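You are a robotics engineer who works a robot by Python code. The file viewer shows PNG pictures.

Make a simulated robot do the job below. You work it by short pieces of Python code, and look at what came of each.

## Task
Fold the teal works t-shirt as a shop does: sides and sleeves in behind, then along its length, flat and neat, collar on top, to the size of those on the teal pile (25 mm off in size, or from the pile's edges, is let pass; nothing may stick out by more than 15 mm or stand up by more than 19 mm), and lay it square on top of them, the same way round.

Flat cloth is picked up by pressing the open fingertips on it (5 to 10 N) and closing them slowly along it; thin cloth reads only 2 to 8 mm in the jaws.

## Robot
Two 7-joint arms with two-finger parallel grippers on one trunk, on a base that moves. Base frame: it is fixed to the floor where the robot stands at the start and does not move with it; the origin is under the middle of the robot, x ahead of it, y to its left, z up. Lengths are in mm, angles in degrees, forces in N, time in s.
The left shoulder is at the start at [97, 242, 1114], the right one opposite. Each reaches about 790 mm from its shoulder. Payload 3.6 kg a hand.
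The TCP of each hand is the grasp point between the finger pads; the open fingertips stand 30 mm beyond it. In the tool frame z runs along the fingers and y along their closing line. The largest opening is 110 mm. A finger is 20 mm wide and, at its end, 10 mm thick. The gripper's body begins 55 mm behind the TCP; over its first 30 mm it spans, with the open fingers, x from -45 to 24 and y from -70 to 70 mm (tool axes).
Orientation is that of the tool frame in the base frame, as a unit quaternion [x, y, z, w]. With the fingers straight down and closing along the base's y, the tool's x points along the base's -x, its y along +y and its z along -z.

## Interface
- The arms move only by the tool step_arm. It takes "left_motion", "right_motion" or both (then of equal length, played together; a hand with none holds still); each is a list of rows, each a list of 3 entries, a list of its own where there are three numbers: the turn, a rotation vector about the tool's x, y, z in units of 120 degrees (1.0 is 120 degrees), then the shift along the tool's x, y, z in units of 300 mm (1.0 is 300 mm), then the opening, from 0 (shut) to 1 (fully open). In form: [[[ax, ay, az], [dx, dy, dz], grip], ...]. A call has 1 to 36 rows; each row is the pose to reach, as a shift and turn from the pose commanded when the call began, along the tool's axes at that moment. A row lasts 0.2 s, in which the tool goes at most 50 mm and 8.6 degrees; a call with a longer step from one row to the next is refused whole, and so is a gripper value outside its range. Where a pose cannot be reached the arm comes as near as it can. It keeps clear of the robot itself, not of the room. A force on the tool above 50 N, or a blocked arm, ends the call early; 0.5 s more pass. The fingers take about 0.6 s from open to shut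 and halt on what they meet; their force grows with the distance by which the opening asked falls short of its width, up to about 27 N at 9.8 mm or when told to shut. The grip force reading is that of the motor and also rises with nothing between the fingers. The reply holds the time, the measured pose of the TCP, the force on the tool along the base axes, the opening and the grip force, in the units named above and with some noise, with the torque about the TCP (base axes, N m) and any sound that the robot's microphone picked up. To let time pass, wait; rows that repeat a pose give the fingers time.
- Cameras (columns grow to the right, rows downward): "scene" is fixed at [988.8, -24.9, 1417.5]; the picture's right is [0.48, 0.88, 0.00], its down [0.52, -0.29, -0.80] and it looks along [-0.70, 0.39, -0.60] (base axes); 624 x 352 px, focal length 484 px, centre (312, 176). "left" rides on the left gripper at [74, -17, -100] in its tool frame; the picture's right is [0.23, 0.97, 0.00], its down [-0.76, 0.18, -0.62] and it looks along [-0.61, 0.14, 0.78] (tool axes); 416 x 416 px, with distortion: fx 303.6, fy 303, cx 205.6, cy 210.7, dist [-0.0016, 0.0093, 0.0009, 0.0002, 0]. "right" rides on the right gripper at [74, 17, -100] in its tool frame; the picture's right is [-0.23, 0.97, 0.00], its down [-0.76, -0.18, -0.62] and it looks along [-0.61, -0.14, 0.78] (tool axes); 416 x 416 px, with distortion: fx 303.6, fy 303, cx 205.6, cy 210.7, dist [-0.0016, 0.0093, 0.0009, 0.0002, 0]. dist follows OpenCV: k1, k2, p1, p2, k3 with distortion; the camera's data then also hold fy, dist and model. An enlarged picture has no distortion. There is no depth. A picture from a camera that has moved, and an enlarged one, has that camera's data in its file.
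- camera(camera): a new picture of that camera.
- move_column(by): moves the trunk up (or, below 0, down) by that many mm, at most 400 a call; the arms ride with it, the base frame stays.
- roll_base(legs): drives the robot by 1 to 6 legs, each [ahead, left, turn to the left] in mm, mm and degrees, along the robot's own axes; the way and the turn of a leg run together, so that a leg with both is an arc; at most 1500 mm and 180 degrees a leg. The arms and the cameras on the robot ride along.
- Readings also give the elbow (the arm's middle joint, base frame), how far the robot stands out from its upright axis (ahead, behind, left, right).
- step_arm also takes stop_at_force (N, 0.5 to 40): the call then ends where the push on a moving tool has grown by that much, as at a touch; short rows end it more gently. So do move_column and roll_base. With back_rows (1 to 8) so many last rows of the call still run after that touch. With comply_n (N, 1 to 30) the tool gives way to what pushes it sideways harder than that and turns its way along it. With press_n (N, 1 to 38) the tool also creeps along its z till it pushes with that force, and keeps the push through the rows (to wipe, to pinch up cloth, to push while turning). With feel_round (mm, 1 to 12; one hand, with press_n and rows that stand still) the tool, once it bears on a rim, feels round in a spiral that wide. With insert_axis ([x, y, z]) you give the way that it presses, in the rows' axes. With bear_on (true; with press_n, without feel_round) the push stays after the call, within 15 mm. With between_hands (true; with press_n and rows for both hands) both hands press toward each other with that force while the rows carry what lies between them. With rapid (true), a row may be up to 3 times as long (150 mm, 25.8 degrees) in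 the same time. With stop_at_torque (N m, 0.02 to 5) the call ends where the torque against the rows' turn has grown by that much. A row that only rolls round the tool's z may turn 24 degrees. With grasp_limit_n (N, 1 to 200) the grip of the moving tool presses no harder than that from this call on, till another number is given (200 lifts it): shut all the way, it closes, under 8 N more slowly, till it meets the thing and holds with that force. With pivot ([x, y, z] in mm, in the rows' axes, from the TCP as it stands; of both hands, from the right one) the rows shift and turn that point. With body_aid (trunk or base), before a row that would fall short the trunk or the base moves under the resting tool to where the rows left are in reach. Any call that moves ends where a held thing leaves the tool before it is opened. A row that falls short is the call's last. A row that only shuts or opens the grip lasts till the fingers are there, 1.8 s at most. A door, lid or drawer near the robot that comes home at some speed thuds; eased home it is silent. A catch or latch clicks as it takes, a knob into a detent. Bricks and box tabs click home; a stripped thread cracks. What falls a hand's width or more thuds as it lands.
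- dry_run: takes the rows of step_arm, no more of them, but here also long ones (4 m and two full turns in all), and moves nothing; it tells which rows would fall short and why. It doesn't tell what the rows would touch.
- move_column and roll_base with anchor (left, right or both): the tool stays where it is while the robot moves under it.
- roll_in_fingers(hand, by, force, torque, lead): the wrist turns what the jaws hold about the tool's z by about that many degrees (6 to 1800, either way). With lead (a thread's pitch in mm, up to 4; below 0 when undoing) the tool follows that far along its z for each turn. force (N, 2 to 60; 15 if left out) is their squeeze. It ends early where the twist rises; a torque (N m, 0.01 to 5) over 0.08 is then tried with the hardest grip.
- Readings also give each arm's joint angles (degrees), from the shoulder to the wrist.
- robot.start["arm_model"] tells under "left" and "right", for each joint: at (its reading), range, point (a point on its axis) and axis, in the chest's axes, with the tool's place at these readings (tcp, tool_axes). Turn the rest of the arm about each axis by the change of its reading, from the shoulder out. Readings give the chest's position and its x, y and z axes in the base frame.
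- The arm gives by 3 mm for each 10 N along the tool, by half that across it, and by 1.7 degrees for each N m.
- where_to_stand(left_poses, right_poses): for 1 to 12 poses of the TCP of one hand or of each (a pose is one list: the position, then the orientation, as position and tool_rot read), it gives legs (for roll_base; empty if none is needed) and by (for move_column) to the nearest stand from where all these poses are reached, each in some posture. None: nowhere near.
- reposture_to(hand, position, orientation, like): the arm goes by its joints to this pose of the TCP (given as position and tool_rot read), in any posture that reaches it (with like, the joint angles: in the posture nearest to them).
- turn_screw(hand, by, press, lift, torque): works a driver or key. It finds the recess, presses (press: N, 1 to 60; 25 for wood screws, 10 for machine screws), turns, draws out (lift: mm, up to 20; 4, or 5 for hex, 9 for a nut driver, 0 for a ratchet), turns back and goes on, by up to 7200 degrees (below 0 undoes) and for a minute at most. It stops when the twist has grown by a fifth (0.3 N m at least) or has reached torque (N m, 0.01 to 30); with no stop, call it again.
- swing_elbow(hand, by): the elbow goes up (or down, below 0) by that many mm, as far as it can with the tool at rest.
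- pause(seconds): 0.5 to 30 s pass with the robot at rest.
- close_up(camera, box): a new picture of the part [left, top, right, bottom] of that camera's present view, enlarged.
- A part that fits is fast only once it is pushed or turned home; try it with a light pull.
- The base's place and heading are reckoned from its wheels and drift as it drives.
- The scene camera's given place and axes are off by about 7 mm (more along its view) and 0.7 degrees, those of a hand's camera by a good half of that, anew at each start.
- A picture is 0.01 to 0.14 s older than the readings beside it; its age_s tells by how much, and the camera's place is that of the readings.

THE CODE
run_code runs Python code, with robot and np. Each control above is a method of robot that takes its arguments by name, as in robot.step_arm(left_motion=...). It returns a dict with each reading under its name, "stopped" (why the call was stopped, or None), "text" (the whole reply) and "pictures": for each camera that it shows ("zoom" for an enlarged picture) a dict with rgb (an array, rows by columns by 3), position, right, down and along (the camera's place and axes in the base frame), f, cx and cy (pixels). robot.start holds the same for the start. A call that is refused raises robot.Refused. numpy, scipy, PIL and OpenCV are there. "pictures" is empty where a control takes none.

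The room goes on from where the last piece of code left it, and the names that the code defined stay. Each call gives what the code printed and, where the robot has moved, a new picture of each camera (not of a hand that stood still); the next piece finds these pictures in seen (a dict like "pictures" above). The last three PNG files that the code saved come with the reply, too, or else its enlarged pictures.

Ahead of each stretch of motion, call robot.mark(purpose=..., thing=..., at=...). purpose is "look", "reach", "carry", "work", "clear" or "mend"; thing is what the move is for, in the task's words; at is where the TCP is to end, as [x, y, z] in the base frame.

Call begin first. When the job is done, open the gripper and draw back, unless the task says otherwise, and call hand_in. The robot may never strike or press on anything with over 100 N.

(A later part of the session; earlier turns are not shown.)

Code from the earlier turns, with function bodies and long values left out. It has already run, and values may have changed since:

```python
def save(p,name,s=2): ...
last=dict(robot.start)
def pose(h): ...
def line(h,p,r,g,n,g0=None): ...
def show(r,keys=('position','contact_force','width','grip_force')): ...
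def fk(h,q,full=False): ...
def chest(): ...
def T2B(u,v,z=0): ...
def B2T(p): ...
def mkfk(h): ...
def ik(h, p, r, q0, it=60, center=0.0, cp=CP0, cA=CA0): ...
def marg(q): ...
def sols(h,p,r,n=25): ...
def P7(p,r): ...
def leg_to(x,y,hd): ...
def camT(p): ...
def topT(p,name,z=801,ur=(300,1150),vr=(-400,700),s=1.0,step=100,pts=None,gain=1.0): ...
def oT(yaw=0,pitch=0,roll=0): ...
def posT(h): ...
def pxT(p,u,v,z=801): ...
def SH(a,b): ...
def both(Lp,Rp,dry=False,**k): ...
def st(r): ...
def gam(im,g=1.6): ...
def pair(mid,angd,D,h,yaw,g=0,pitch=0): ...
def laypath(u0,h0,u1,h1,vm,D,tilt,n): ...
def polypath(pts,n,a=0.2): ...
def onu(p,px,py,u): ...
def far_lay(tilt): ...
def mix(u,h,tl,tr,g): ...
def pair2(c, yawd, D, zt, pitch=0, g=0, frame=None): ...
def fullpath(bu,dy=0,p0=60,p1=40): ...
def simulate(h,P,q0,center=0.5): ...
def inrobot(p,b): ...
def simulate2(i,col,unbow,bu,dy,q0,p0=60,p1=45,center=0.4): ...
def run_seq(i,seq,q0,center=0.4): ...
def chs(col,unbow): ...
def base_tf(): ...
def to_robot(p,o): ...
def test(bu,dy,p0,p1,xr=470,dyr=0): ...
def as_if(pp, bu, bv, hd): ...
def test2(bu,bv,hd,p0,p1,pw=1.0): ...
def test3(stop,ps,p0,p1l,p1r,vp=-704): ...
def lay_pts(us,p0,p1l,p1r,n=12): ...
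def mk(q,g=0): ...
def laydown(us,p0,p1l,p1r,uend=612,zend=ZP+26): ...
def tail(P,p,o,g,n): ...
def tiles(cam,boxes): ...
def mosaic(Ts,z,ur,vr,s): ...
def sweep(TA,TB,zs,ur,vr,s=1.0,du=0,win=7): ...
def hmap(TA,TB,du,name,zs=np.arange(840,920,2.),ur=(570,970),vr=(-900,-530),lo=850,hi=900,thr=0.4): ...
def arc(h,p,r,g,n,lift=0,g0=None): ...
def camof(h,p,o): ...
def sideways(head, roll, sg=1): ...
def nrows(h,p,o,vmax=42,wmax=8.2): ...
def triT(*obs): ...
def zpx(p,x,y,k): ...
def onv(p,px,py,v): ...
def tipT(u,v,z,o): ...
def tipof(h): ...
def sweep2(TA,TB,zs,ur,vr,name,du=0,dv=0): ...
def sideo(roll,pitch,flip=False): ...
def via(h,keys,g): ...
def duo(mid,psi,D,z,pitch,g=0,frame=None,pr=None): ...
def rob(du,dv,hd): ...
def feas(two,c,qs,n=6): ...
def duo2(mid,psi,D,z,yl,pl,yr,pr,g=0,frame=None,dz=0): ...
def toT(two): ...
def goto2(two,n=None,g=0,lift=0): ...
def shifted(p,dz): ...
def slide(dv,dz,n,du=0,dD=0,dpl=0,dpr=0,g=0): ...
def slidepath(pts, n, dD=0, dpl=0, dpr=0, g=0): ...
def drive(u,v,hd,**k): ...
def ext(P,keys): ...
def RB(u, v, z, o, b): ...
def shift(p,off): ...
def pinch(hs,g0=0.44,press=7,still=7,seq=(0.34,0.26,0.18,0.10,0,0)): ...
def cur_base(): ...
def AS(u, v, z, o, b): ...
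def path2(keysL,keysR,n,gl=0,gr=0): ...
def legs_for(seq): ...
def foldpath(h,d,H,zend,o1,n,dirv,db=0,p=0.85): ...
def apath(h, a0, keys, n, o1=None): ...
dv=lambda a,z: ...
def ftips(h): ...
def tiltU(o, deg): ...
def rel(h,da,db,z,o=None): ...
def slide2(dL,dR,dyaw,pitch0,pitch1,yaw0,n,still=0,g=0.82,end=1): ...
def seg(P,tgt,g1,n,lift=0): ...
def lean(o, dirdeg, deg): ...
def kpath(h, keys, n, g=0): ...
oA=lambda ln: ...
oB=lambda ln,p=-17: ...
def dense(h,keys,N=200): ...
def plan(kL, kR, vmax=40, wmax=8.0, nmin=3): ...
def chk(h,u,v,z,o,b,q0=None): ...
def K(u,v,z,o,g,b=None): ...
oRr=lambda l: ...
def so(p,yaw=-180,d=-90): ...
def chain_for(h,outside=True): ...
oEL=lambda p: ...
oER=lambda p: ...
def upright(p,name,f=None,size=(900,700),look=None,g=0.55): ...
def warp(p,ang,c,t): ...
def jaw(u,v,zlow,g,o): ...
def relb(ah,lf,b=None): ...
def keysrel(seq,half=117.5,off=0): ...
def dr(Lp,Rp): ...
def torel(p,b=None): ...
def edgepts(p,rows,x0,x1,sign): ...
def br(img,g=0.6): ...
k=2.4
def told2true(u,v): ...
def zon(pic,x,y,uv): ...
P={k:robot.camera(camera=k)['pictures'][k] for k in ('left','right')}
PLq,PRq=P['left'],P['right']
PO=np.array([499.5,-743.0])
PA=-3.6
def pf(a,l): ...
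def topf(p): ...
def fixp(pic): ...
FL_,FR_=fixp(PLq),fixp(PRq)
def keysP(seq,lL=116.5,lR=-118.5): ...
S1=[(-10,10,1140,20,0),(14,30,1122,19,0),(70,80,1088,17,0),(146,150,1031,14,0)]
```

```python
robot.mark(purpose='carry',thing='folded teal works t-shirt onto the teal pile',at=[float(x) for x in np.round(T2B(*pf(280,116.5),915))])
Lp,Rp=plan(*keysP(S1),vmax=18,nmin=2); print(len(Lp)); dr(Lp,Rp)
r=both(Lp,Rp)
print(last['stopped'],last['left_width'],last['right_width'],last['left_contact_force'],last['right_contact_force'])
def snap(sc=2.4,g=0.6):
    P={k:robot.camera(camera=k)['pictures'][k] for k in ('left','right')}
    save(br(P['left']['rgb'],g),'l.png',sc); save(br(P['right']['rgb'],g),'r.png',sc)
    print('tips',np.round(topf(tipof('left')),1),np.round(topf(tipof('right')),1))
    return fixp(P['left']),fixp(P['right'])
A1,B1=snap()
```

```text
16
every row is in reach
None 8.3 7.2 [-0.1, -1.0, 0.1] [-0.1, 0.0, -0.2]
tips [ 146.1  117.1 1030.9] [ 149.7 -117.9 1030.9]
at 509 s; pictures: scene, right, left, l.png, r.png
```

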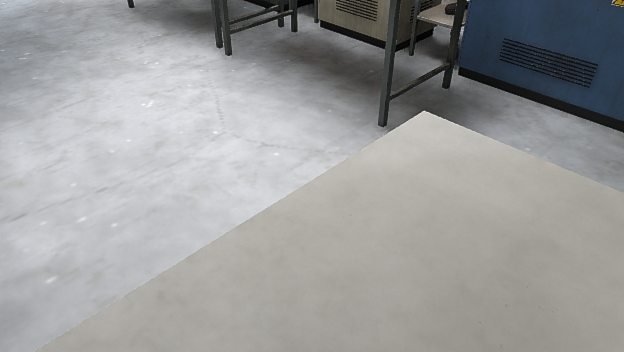

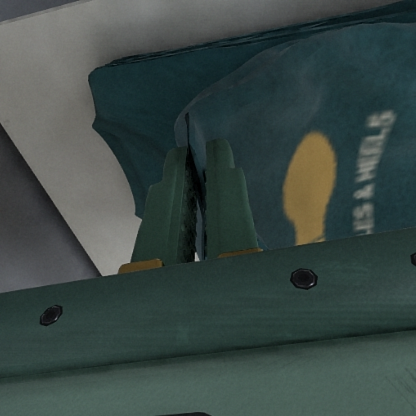

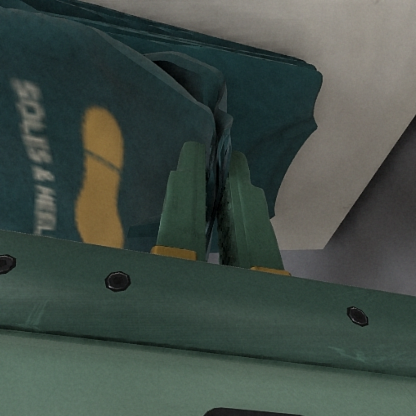

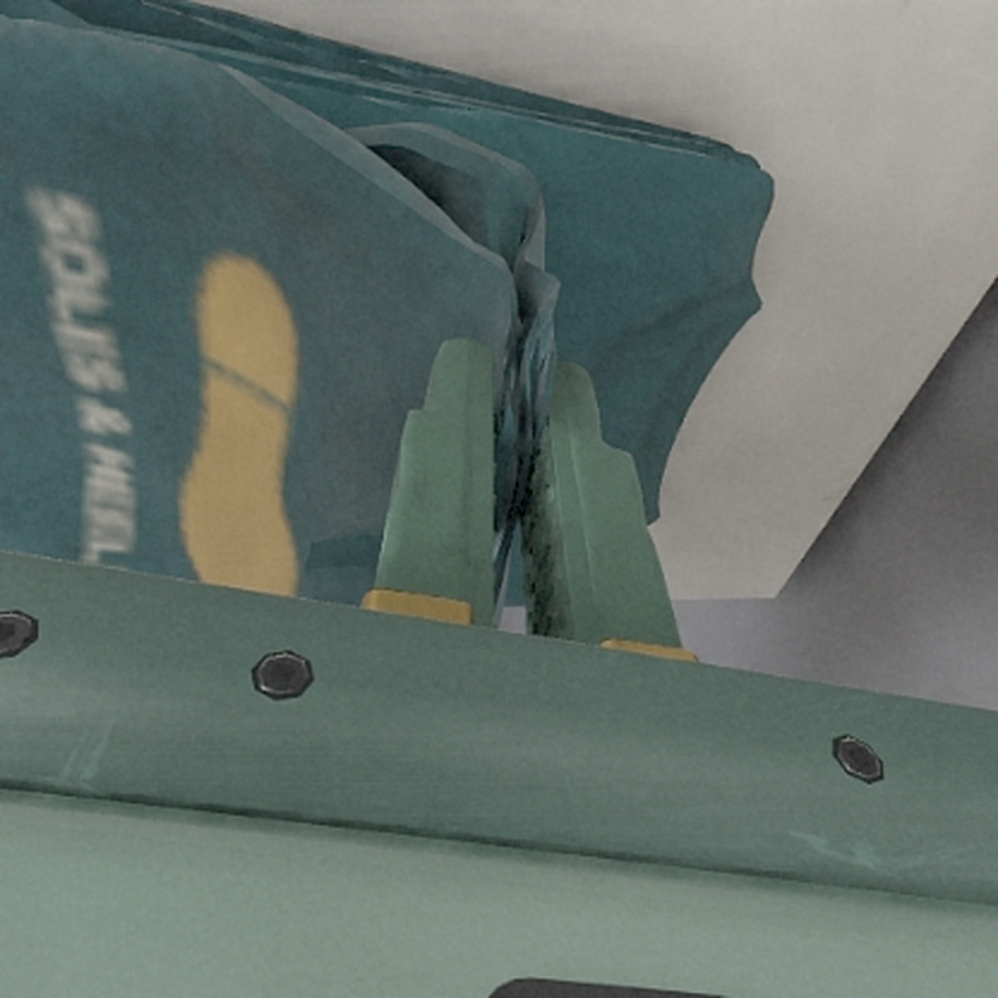

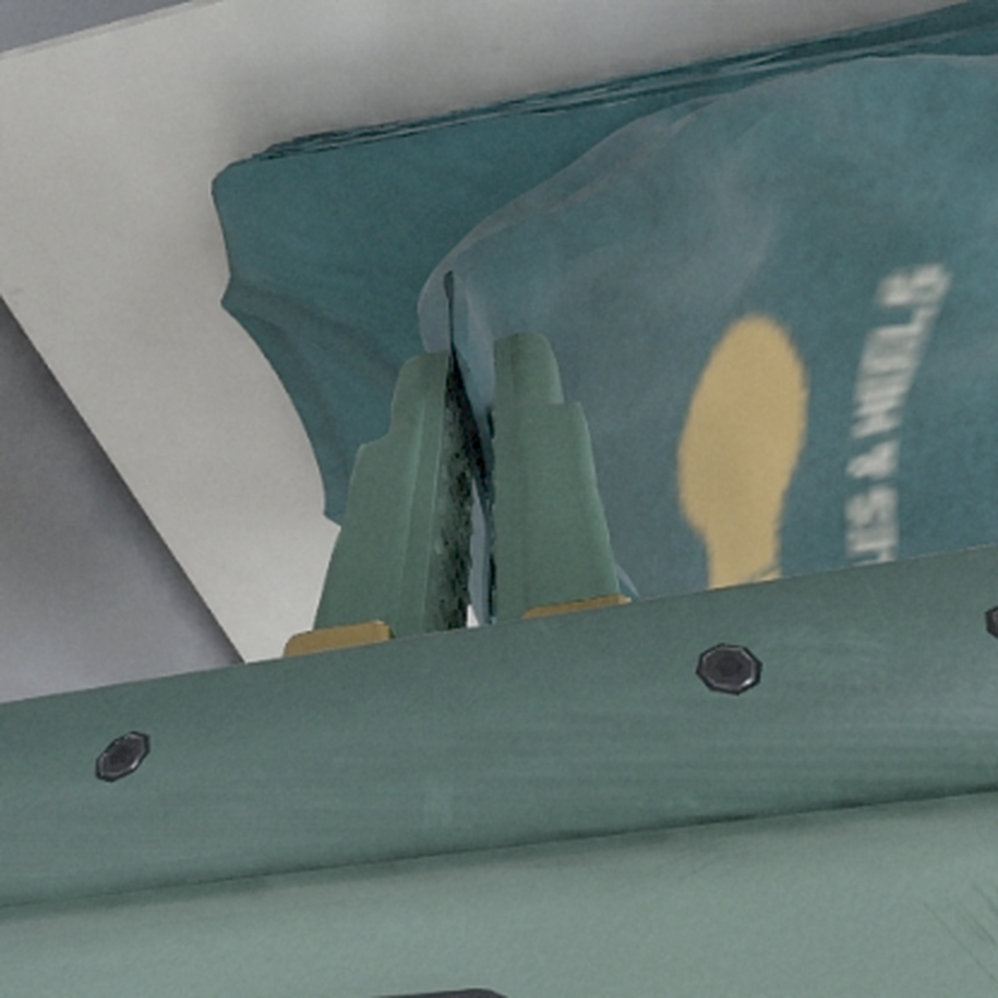

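```python
topT(A1,'a.png',868,(-80,420),(-200,200),s=2,step=50,gain=2)
topT(B1,'b.png',868,(-80,420),(-200,200),s=2,step=50,gain=2)
for z in (860,870,880):
    print(z,[np.round(pxT(A1,x/k,y/k,z)) for x,y in [(0,18),(70,22),(140,40),(225,66)]],[np.round(pxT(B1,x/k,y/k,z)) for x,y in [(997,58),(900,55),(800,72),(700,100)]])
```

```text
860 [array([ 25., 134., 860.]), array([ 44., 137., 860.]), array([ 64., 136., 860.]), array([ 89., 134., 860.])] [array([  25., -125.,  860.]), array([  52., -131.,  860.]), array([  82., -132.,  860.]), array([ 114., -130.,  860.])]
870 [array([ 28., 136., 870.]), array([ 46., 139., 870.]), array([ 65., 138., 870.]), array([ 89., 136., 870.])] [array([  28., -127.,  870.]), array([  54., -133.,  870.]), array([  82., -134.,  870.]), array([ 113., -132.,  870.])]
880 [array([ 30., 138., 880.]), array([ 48., 140., 880.]), array([ 66., 140., 880.]), array([ 90., 138., 880.])] [array([  30., -129.,  880.]), array([  56., -135.,  880.]), array([  83., -136.,  880.]), array([ 113., -134.,  880.])]
at 509 s; pictures: a.png, b.png
```

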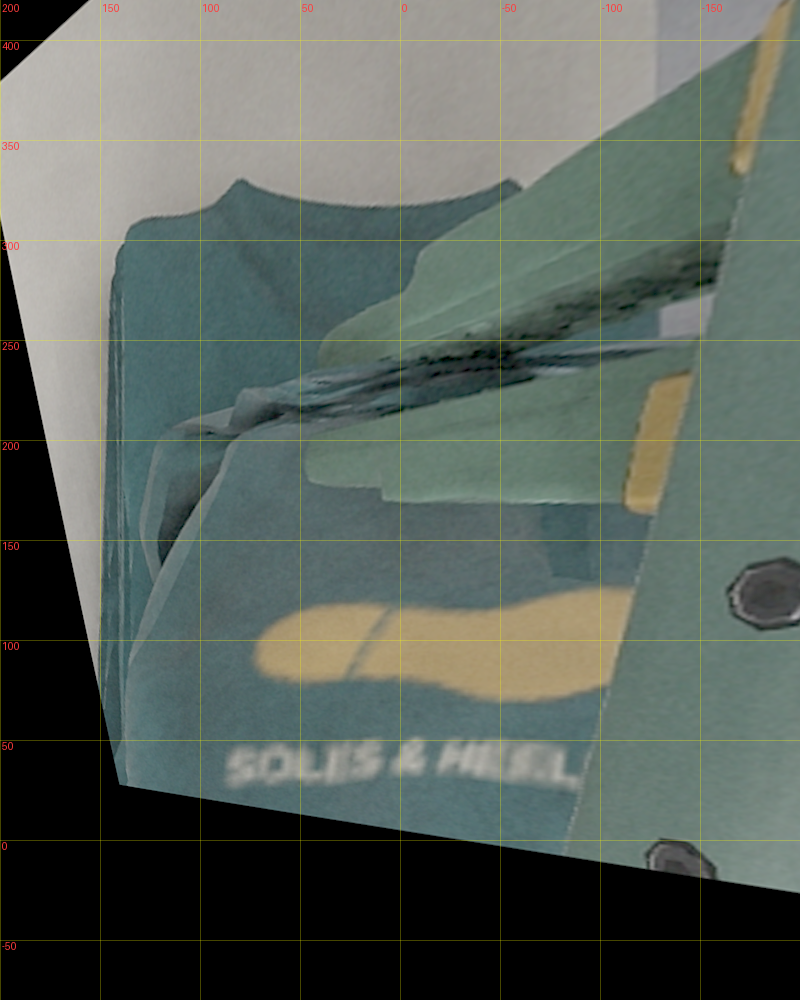

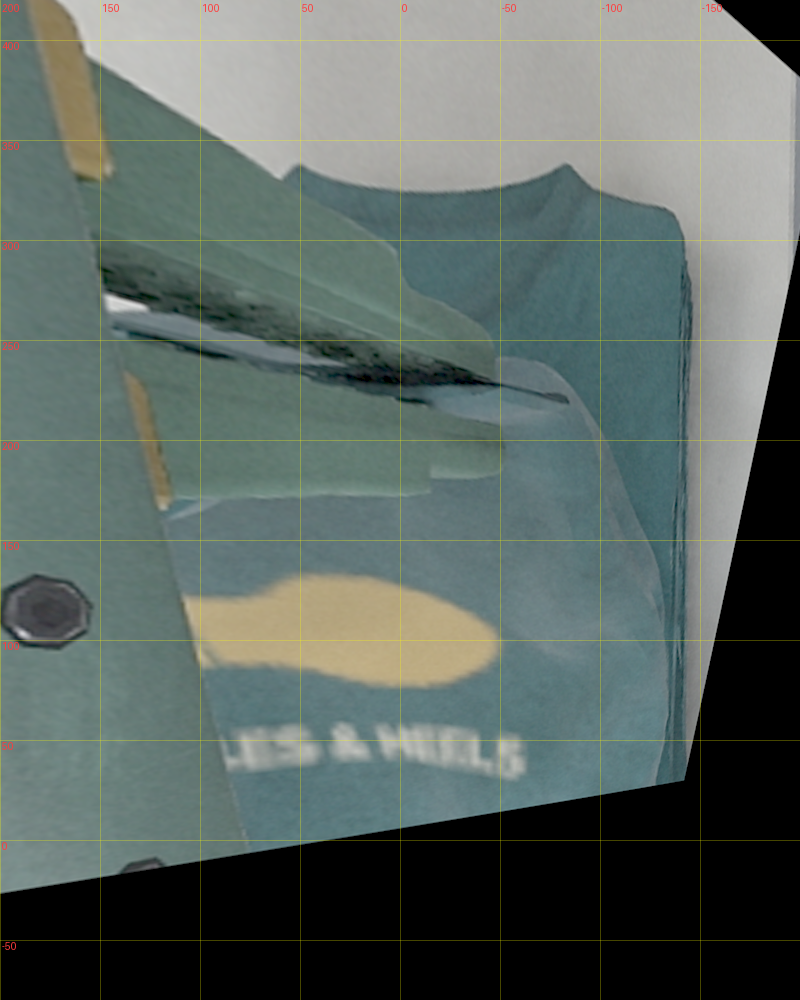

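```python
S2=[(206,209,973,11,0),(251,255,924,9,0),(281,286,888,9,0)]
Lp,Rp=plan(*keysP(S2),vmax=18,nmin=2); print(len(Lp)); dr(Lp,Rp)
r=both(Lp,Rp)
print(last['stopped'],last['left_width'],last['right_width'],last['left_contact_force'],last['right_contact_force'])
A2,B2=snap()
```

```text
14
every row is in reach
None 7.9 7.6 [-1.5, -0.9, 2.2] [-0.8, 0.2, 0.2]
tips [280.2 115.9 888.5] [ 285.3 -119.1  888.5]
at 513 s; pictures: scene, right, left, l.png, r.png
```

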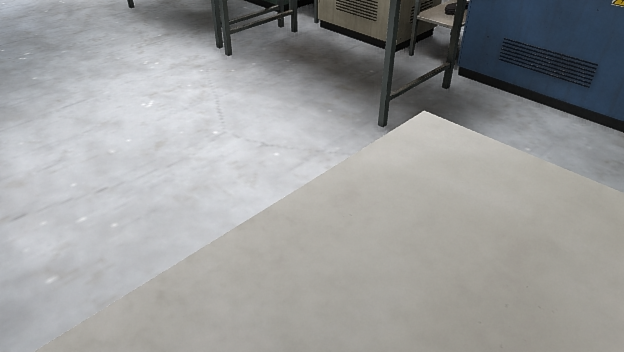

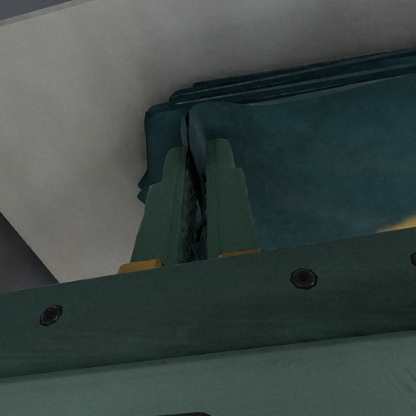

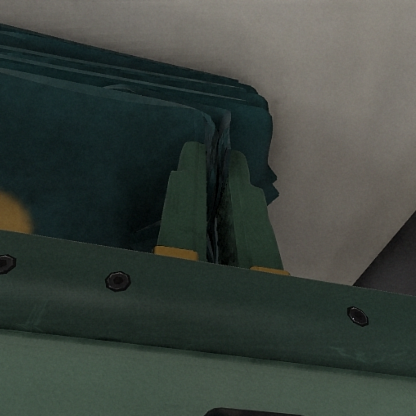

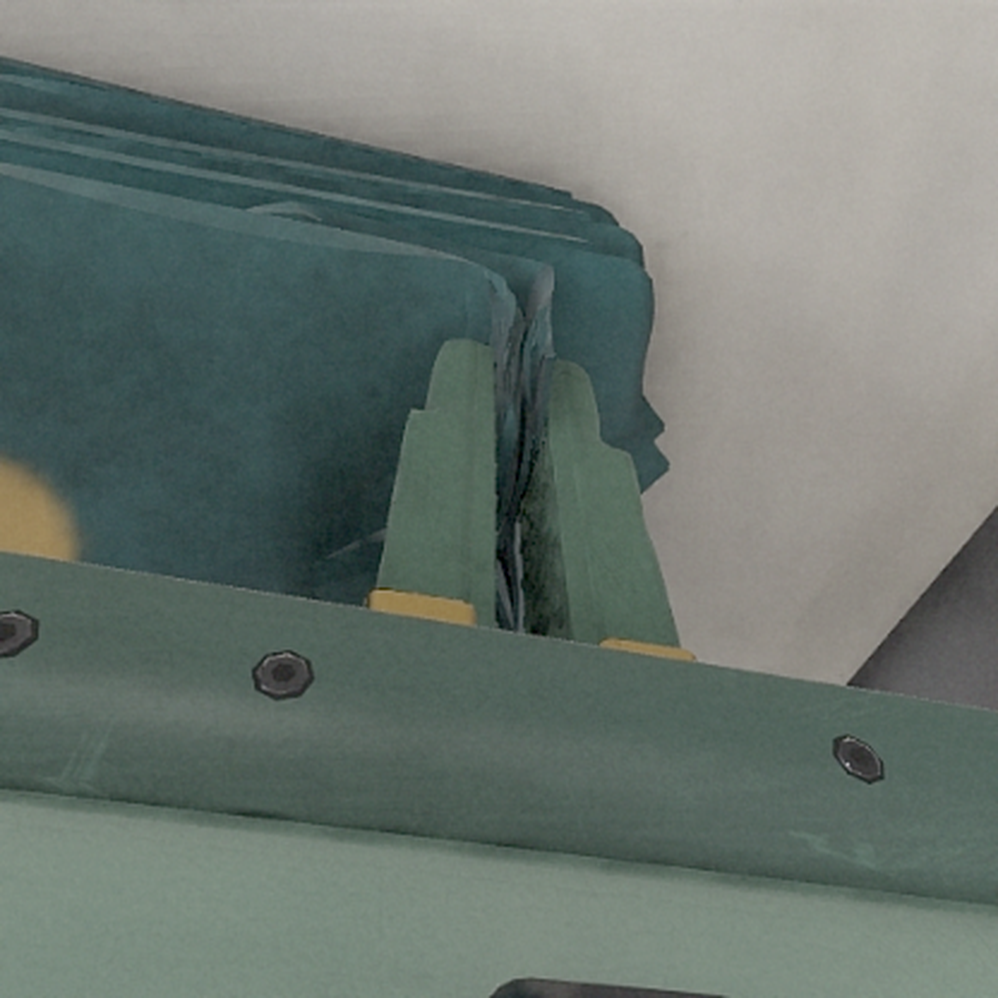

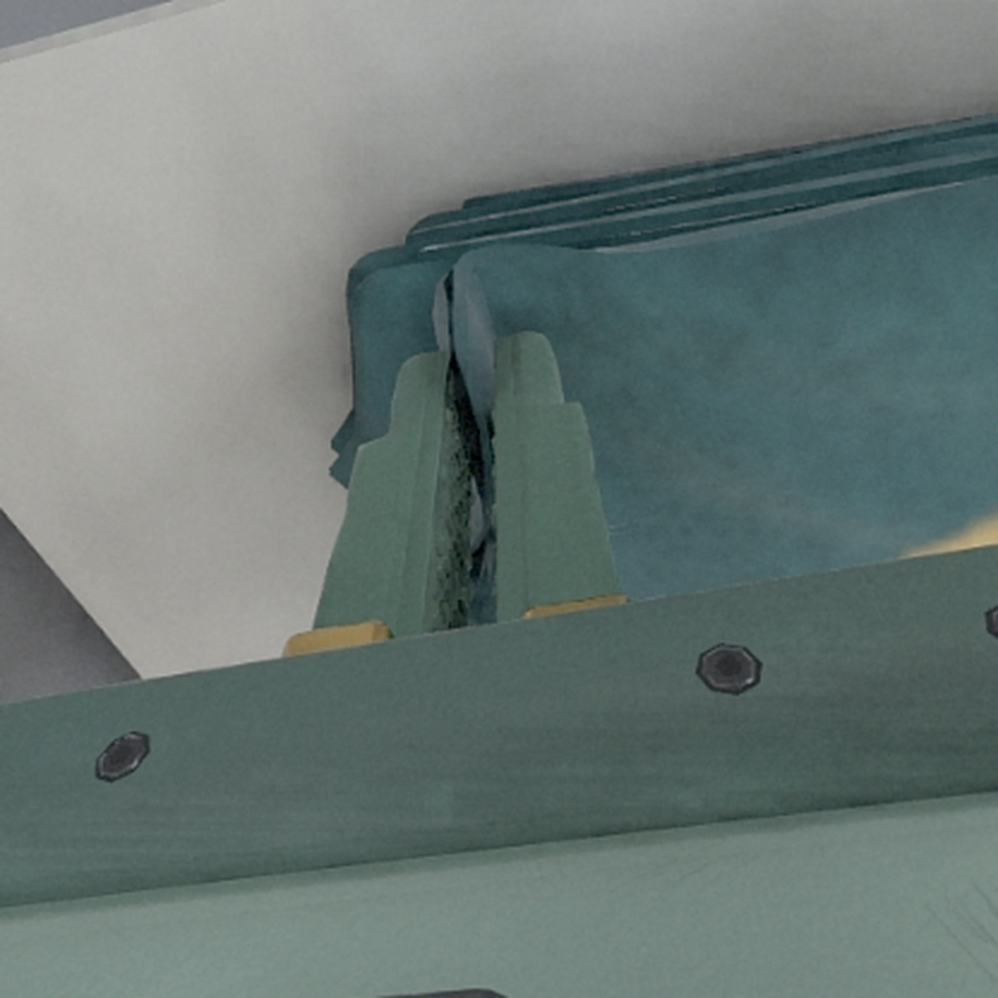

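```python
topT(A2,'a.png',878,(120,400),(-20,180),s=3.5,step=25,gain=2)
topT(B2,'b.png',878,(120,400),(-180,20),s=3.5,step=25,gain=2)
for z in (870,878,890):
    print(z,'print L',np.round(pxT(A2,78/k,545/k,z)),'print R',np.round(pxT(B2,900/k,555/k,z)))
print('pile corner',np.round(pxT(A2,650/k,275/k,855)),np.round(pxT(B2,350/k,270/k,855)))
zl=robot.close_up(camera='left',box=[120,60,300,270])['pictures']['zoom']; zr=robot.close_up(camera='right',box=[120,60,300,270])['pictures']['zoom']
save(np.hstack([br(zl['rgb'],0.5),br(zr['rgb'],0.5)]),'z.png',1.8)
```

```text
870 print L [191.  49. 870.] print R [200. -50. 870.]
878 print L [194.  57. 878.] print R [202. -57. 878.]
890 print L [198.  68. 890.] print R [206. -69. 890.]
pile corner [318. 134. 855.] [ 322. -139.  855.]
at 516 s; pictures: a.png, b.png, z.png
```

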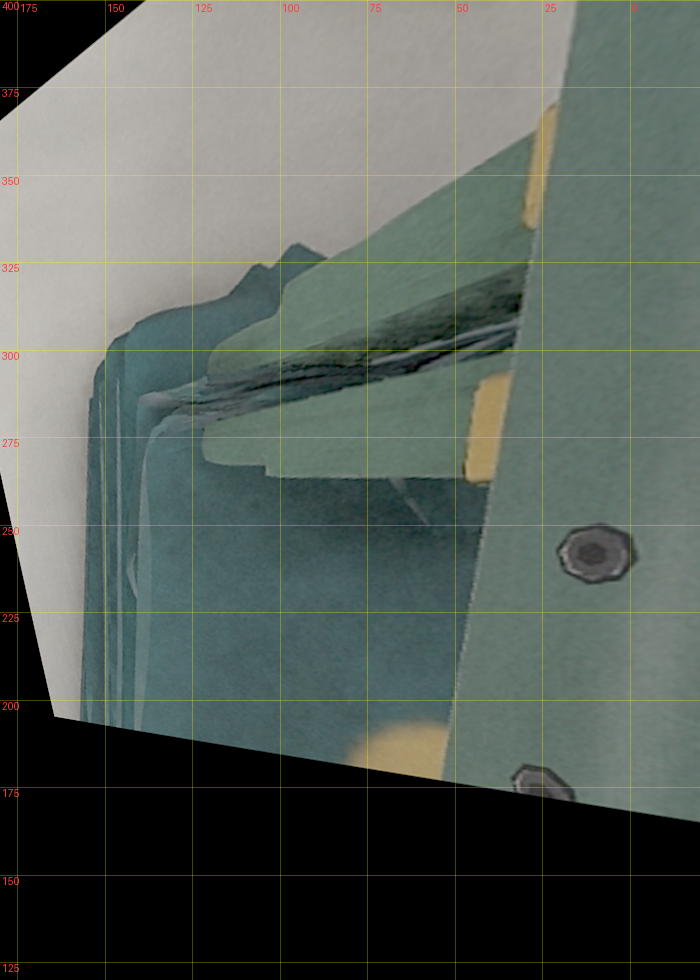

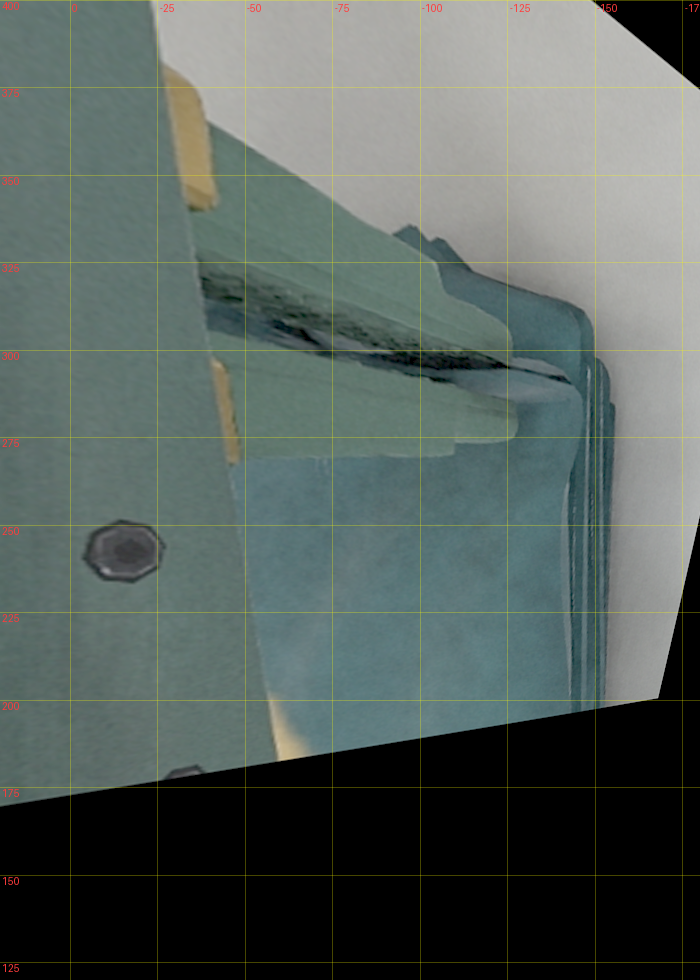

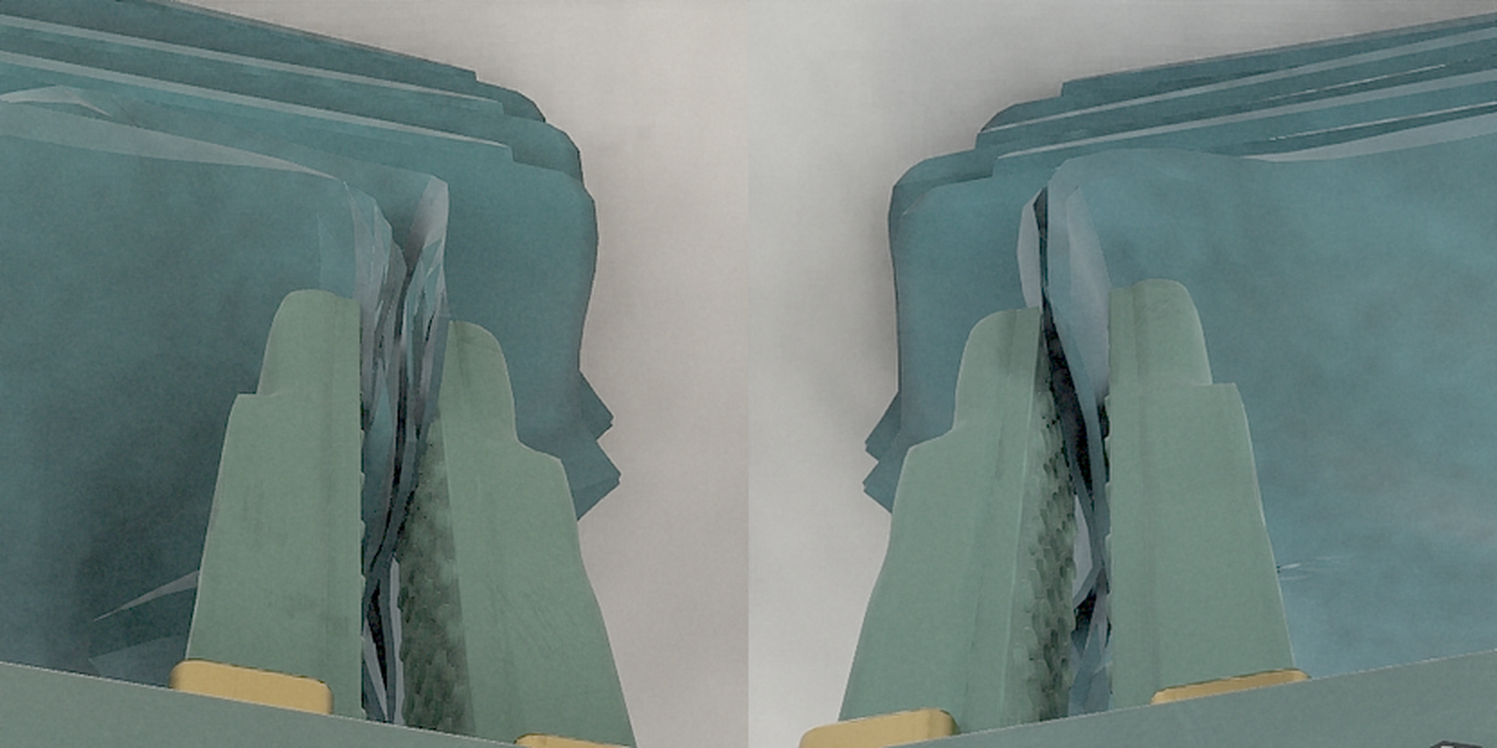

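```python
def keyN(h,aN,l,zN,p,g_):
    w=110*g_; o=oEL(p) if h=='left' else oER(p)
    return (*pf(aN+w/2*np.cos(np.radians(p)),l),zN+w/2*np.sin(np.radians(p)),o,g_)
kL=[keyN('left',279,116,888,12,0.3)+(0.07,),keyN('left',302,116,887,21,0.3),keyN('left',335,116,887,32,0.3),keyN('left',340,116,925,32,0.3)]
kR=[keyN('right',284,-119,887,12,0.3)+(0.07,),keyN('right',304,-119,884,21,0.3),keyN('right',332,-119,884,32,0.3),keyN('right',338,-119,925,32,0.3)]
Lp,Rp=plan(kL,kR,vmax=12,wmax=4,nmin=3); print(len(Lp),[round(x[2],2) for x in Lp]); dr(Lp,Rp)
```

```text
12 [0.16, 0.3, 0.3, 0.3, 0.3, 0.3, 0.3, 0.3, 0.3, 0.3, 0.3, 0.3]
every row is in reach
at 518 s; pictures: scene
```

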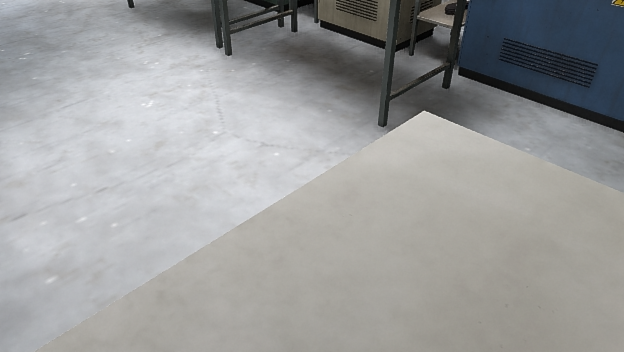

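```python
robot.mark(purpose='work',thing='shoulders of the folded t-shirt: let go and stroke flat',at=[float(x) for x in np.round(T2B(*pf(338,116),960))])
kL=[keyN('left',302,116,887,21,0.3)+(0.17,),keyN('left',335,116,887,32,0.3),keyN('left',340,116,925,32,0.3)]
kR=[keyN('right',304,-119,884,21,0.3)+(0.17,),keyN('right',332,-119,884,32,0.3),keyN('right',338,-119,925,32,0.3)]
Lp,Rp=plan(kL,kR,vmax=9,wmax=3,nmin=3)
Lp=[(pose('left')[0],pose('left')[1],0.17)]+list(Lp); Rp=[(pose('right')[0],pose('right')[1],0.17)]+list(Rp)
print(len(Lp),[round(x[2],2) for x in Lp]); dr(Lp,Rp)
r=both(Lp,Rp)
print(last['stopped'],last['left_width'],last['right_width'],last['left_contact_force'],last['right_contact_force'])
A3,B3=snap()
```

```text
16 [0.17, 0.18, 0.21, 0.24, 0.27, 0.3, 0.3, 0.3, 0.3, 0.3, 0.3, 0.3, 0.3, 0.3, 0.3, 0.3]
every row is in reach
None 33.1 32.8 [0.0, -0.4, 0.5] [0.2, -0.1, -0.2]
tips [354.8 116.4 933.3] [ 353.1 -118.4  933.2]
at 527 s; pictures: scene, right, left, l.png, r.png
```

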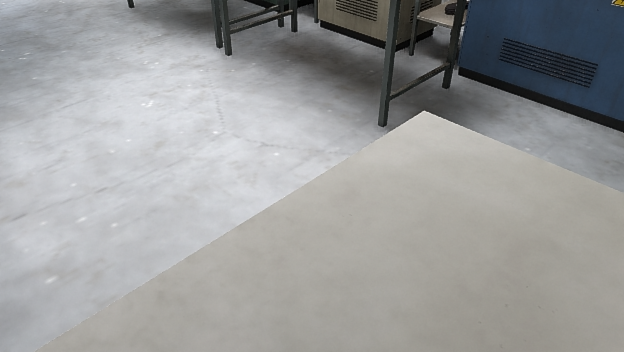

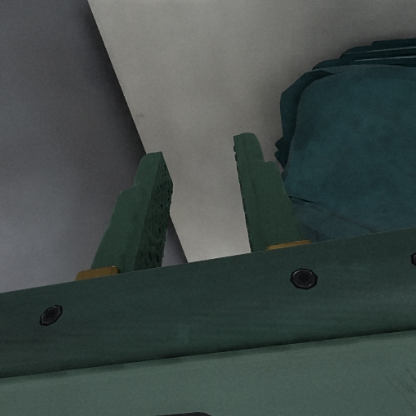

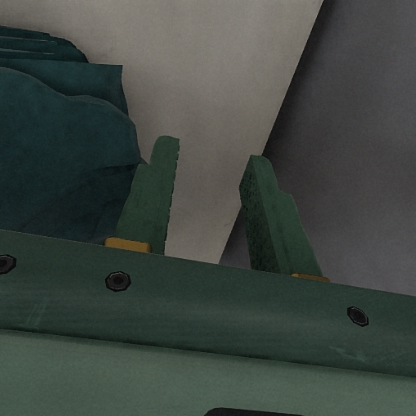

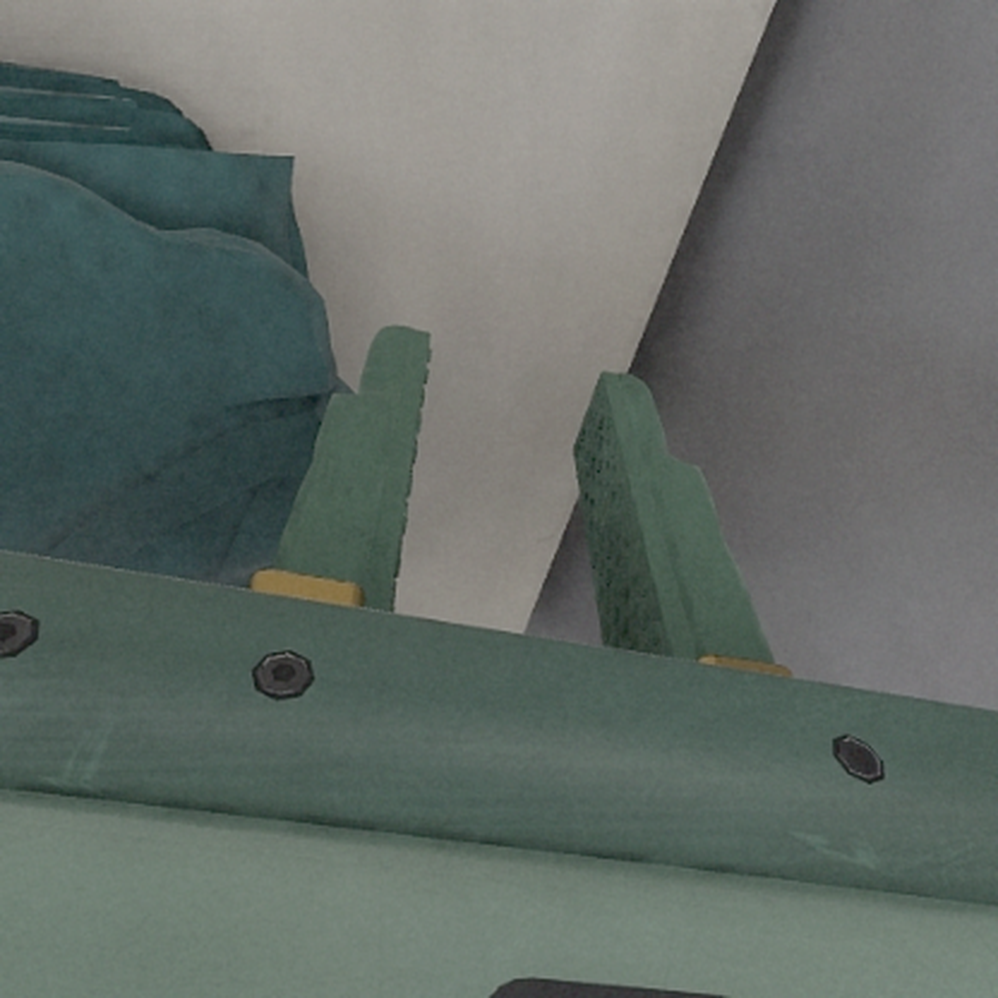

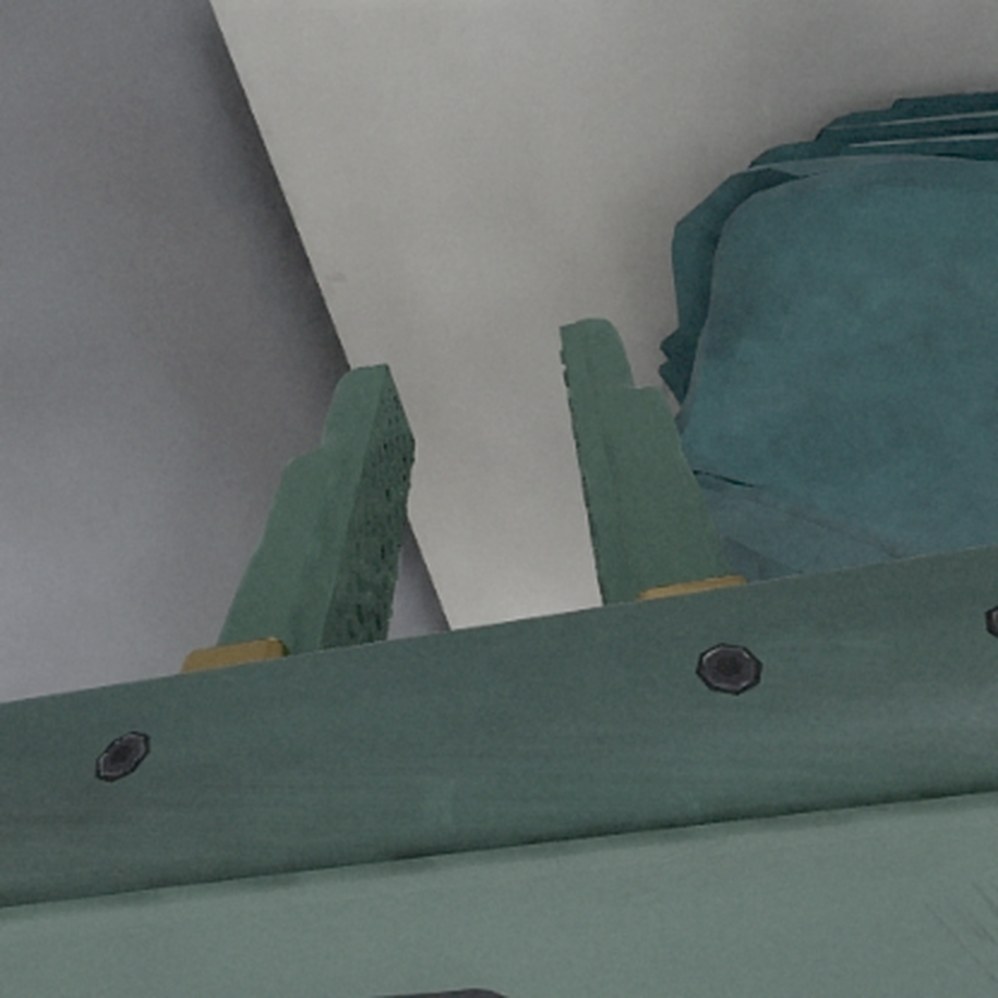

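```python
topT(A3,'a.png',874,(200,400),(-20,180),s=3.5,step=25,gain=2)
robot.mark(purpose='clear',thing='folded teal works t-shirt',at=[float(x) for x in np.round(T2B(*pf(160,125),1140))])
kL=[(*pf(320,118),985,oEL(27),0.6,0.3),(*pf(170,125),1110,oEL(12),1.0,0.6)]
kR=[(*pf(320,-120),985,oER(27),0.6,0.3),(*pf(170,-125),1110,oER(12),1.0,0.6)]
Lp,Rp=plan(kL,kR,vmax=38,nmin=2); print(len(Lp)); dr(Lp,Rp)
r=both(Lp,Rp)
print(last['stopped'],last['left_width'],last['right_width'])
A4,B4=snap()
```

```text
9
every row is in reach
None 108.4 108.4
tips [ 170.   125.2 1110.5] [ 169.9 -125.6 1110.3]
at 529 s; pictures: scene, right, left, a.png, l.png, r.png
```

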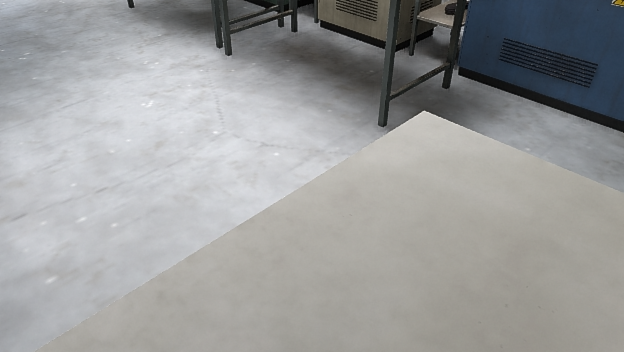

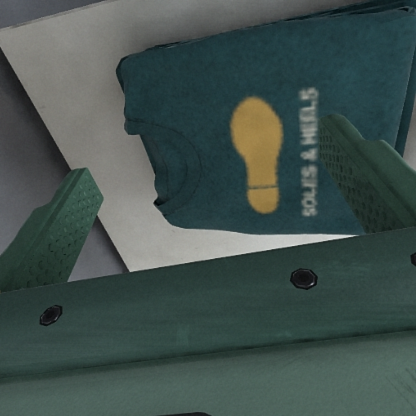

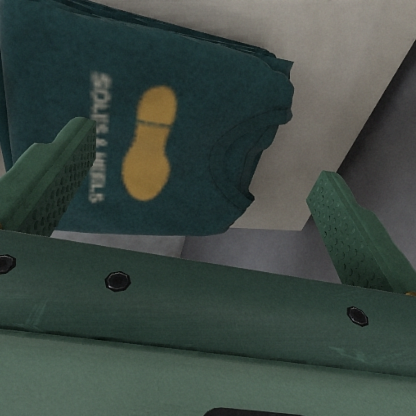

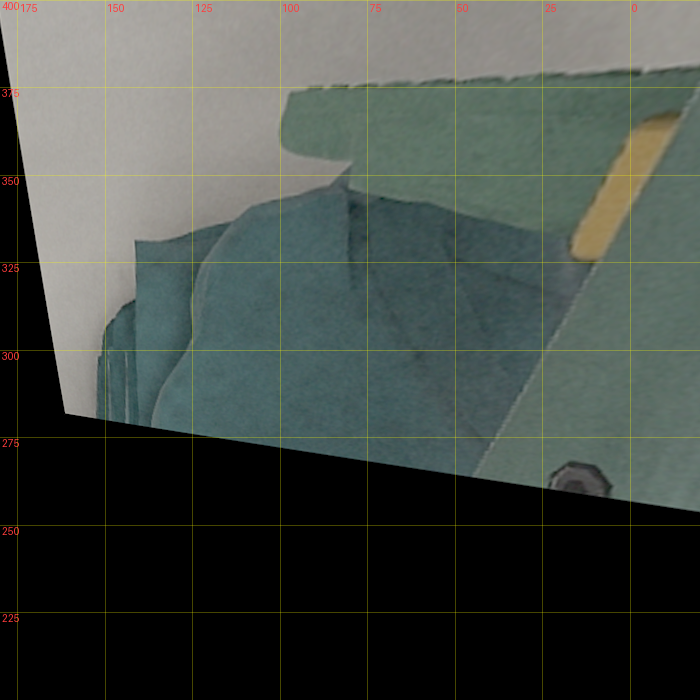

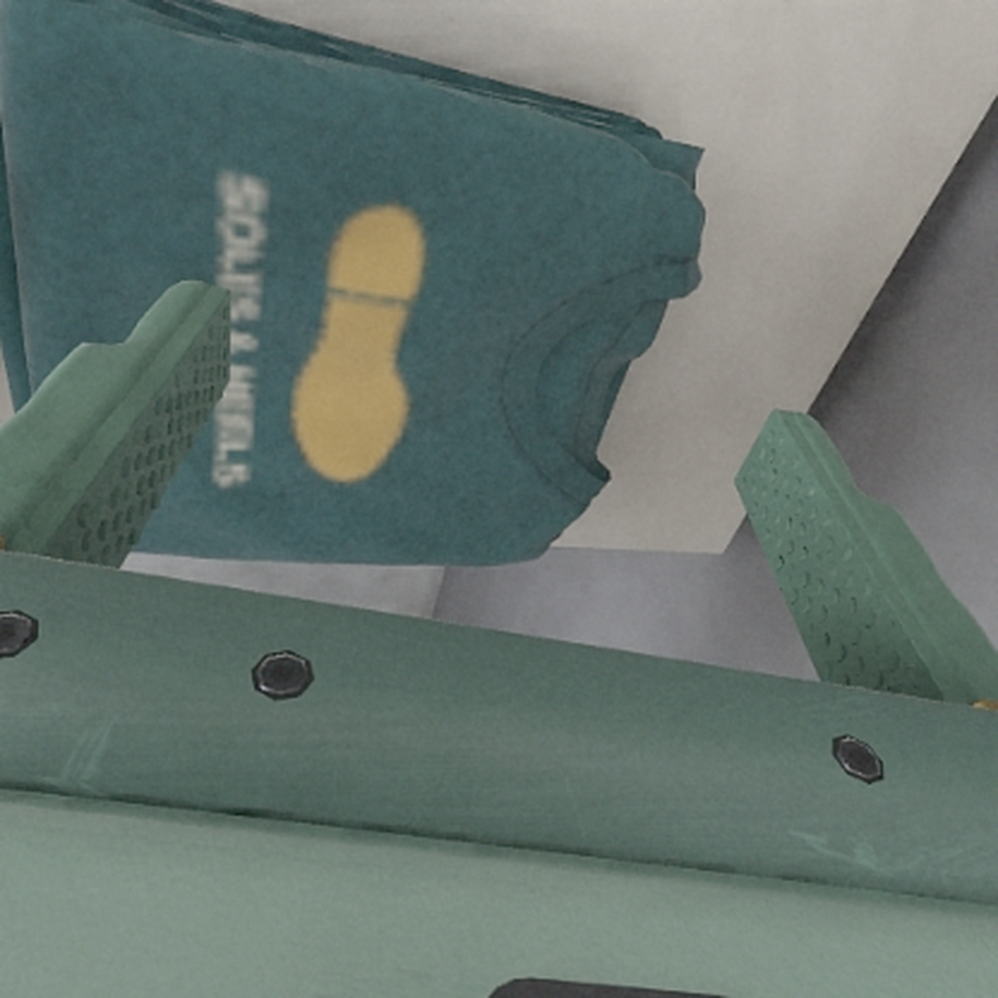

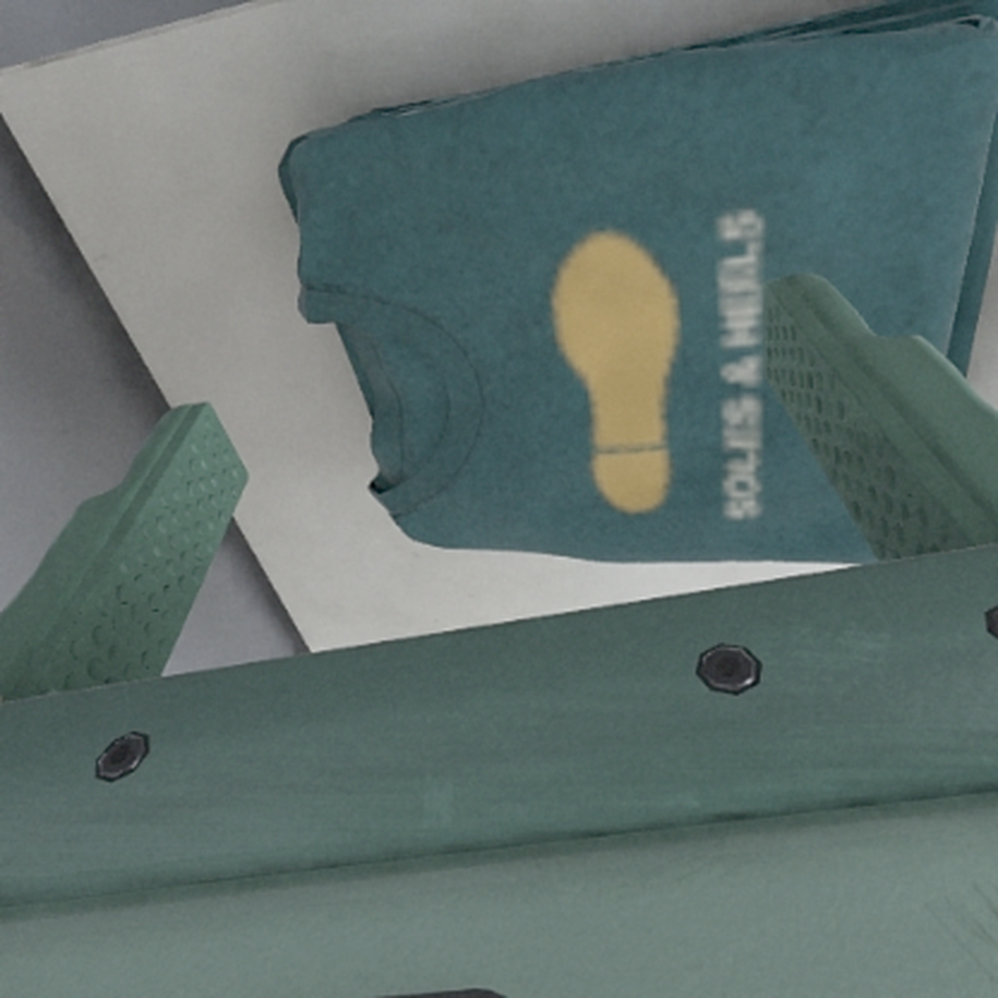

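```python
def tiles(cam,boxes): return [fixp(robot.close_up(camera=cam,box=b)['pictures']['zoom']) for b in boxes]
bl=[[x,y,x+130,y+130] for x in (0,90,180) for y in (0,110)]
brr=[[x,y,x+130,y+130] for x in (106,196,286) for y in (0,110)]
TA=tiles('left',bl); TB=tiles('right',brr)
topT(A4,'a.png',876,(-40,400),(-190,190),s=2.4,step=25,gain=2)
topT(B4,'b.png',876,(-40,400),(-190,190),s=2.4,step=25,gain=2)
for n,pl,pr in [('heel',(390,205),(632,513)),('toe',(345,482),(605,231)),('seam L',(330,292),(667,447)),('seam L2',(412,302),(594,452)),('collar R',(610,478),(307,322)),('collar L',(688,296),(371,488)),('collar front',(500,385),(484,398))]:
    print(n,triT((A4,pl[0]/k,pl[1]/k),(B4,pr[0]/k,pr[1]/k)))
```

```text
heel (array([176.8,  91.1, 894.4]), [3.3, 3.3])
toe (array([172.6, -77.3, 884.3]), [1.6, 1.6])
seam L (array([153.3,  45.4, 892.5]), [2.3, 2.3])
seam L2 (array([194. ,  45.4, 892.2]), [2.8, 2.8])
collar R (array([339.3, -56.9, 892.3]), [2.2, 2.2])
collar L (array([346.7,  66.1, 885.2]), [3.3, 3.3])
collar front (array([250.7,   2.7, 891.5]), [2.6, 2.6])
at 529 s; pictures: a.png, b.png
```

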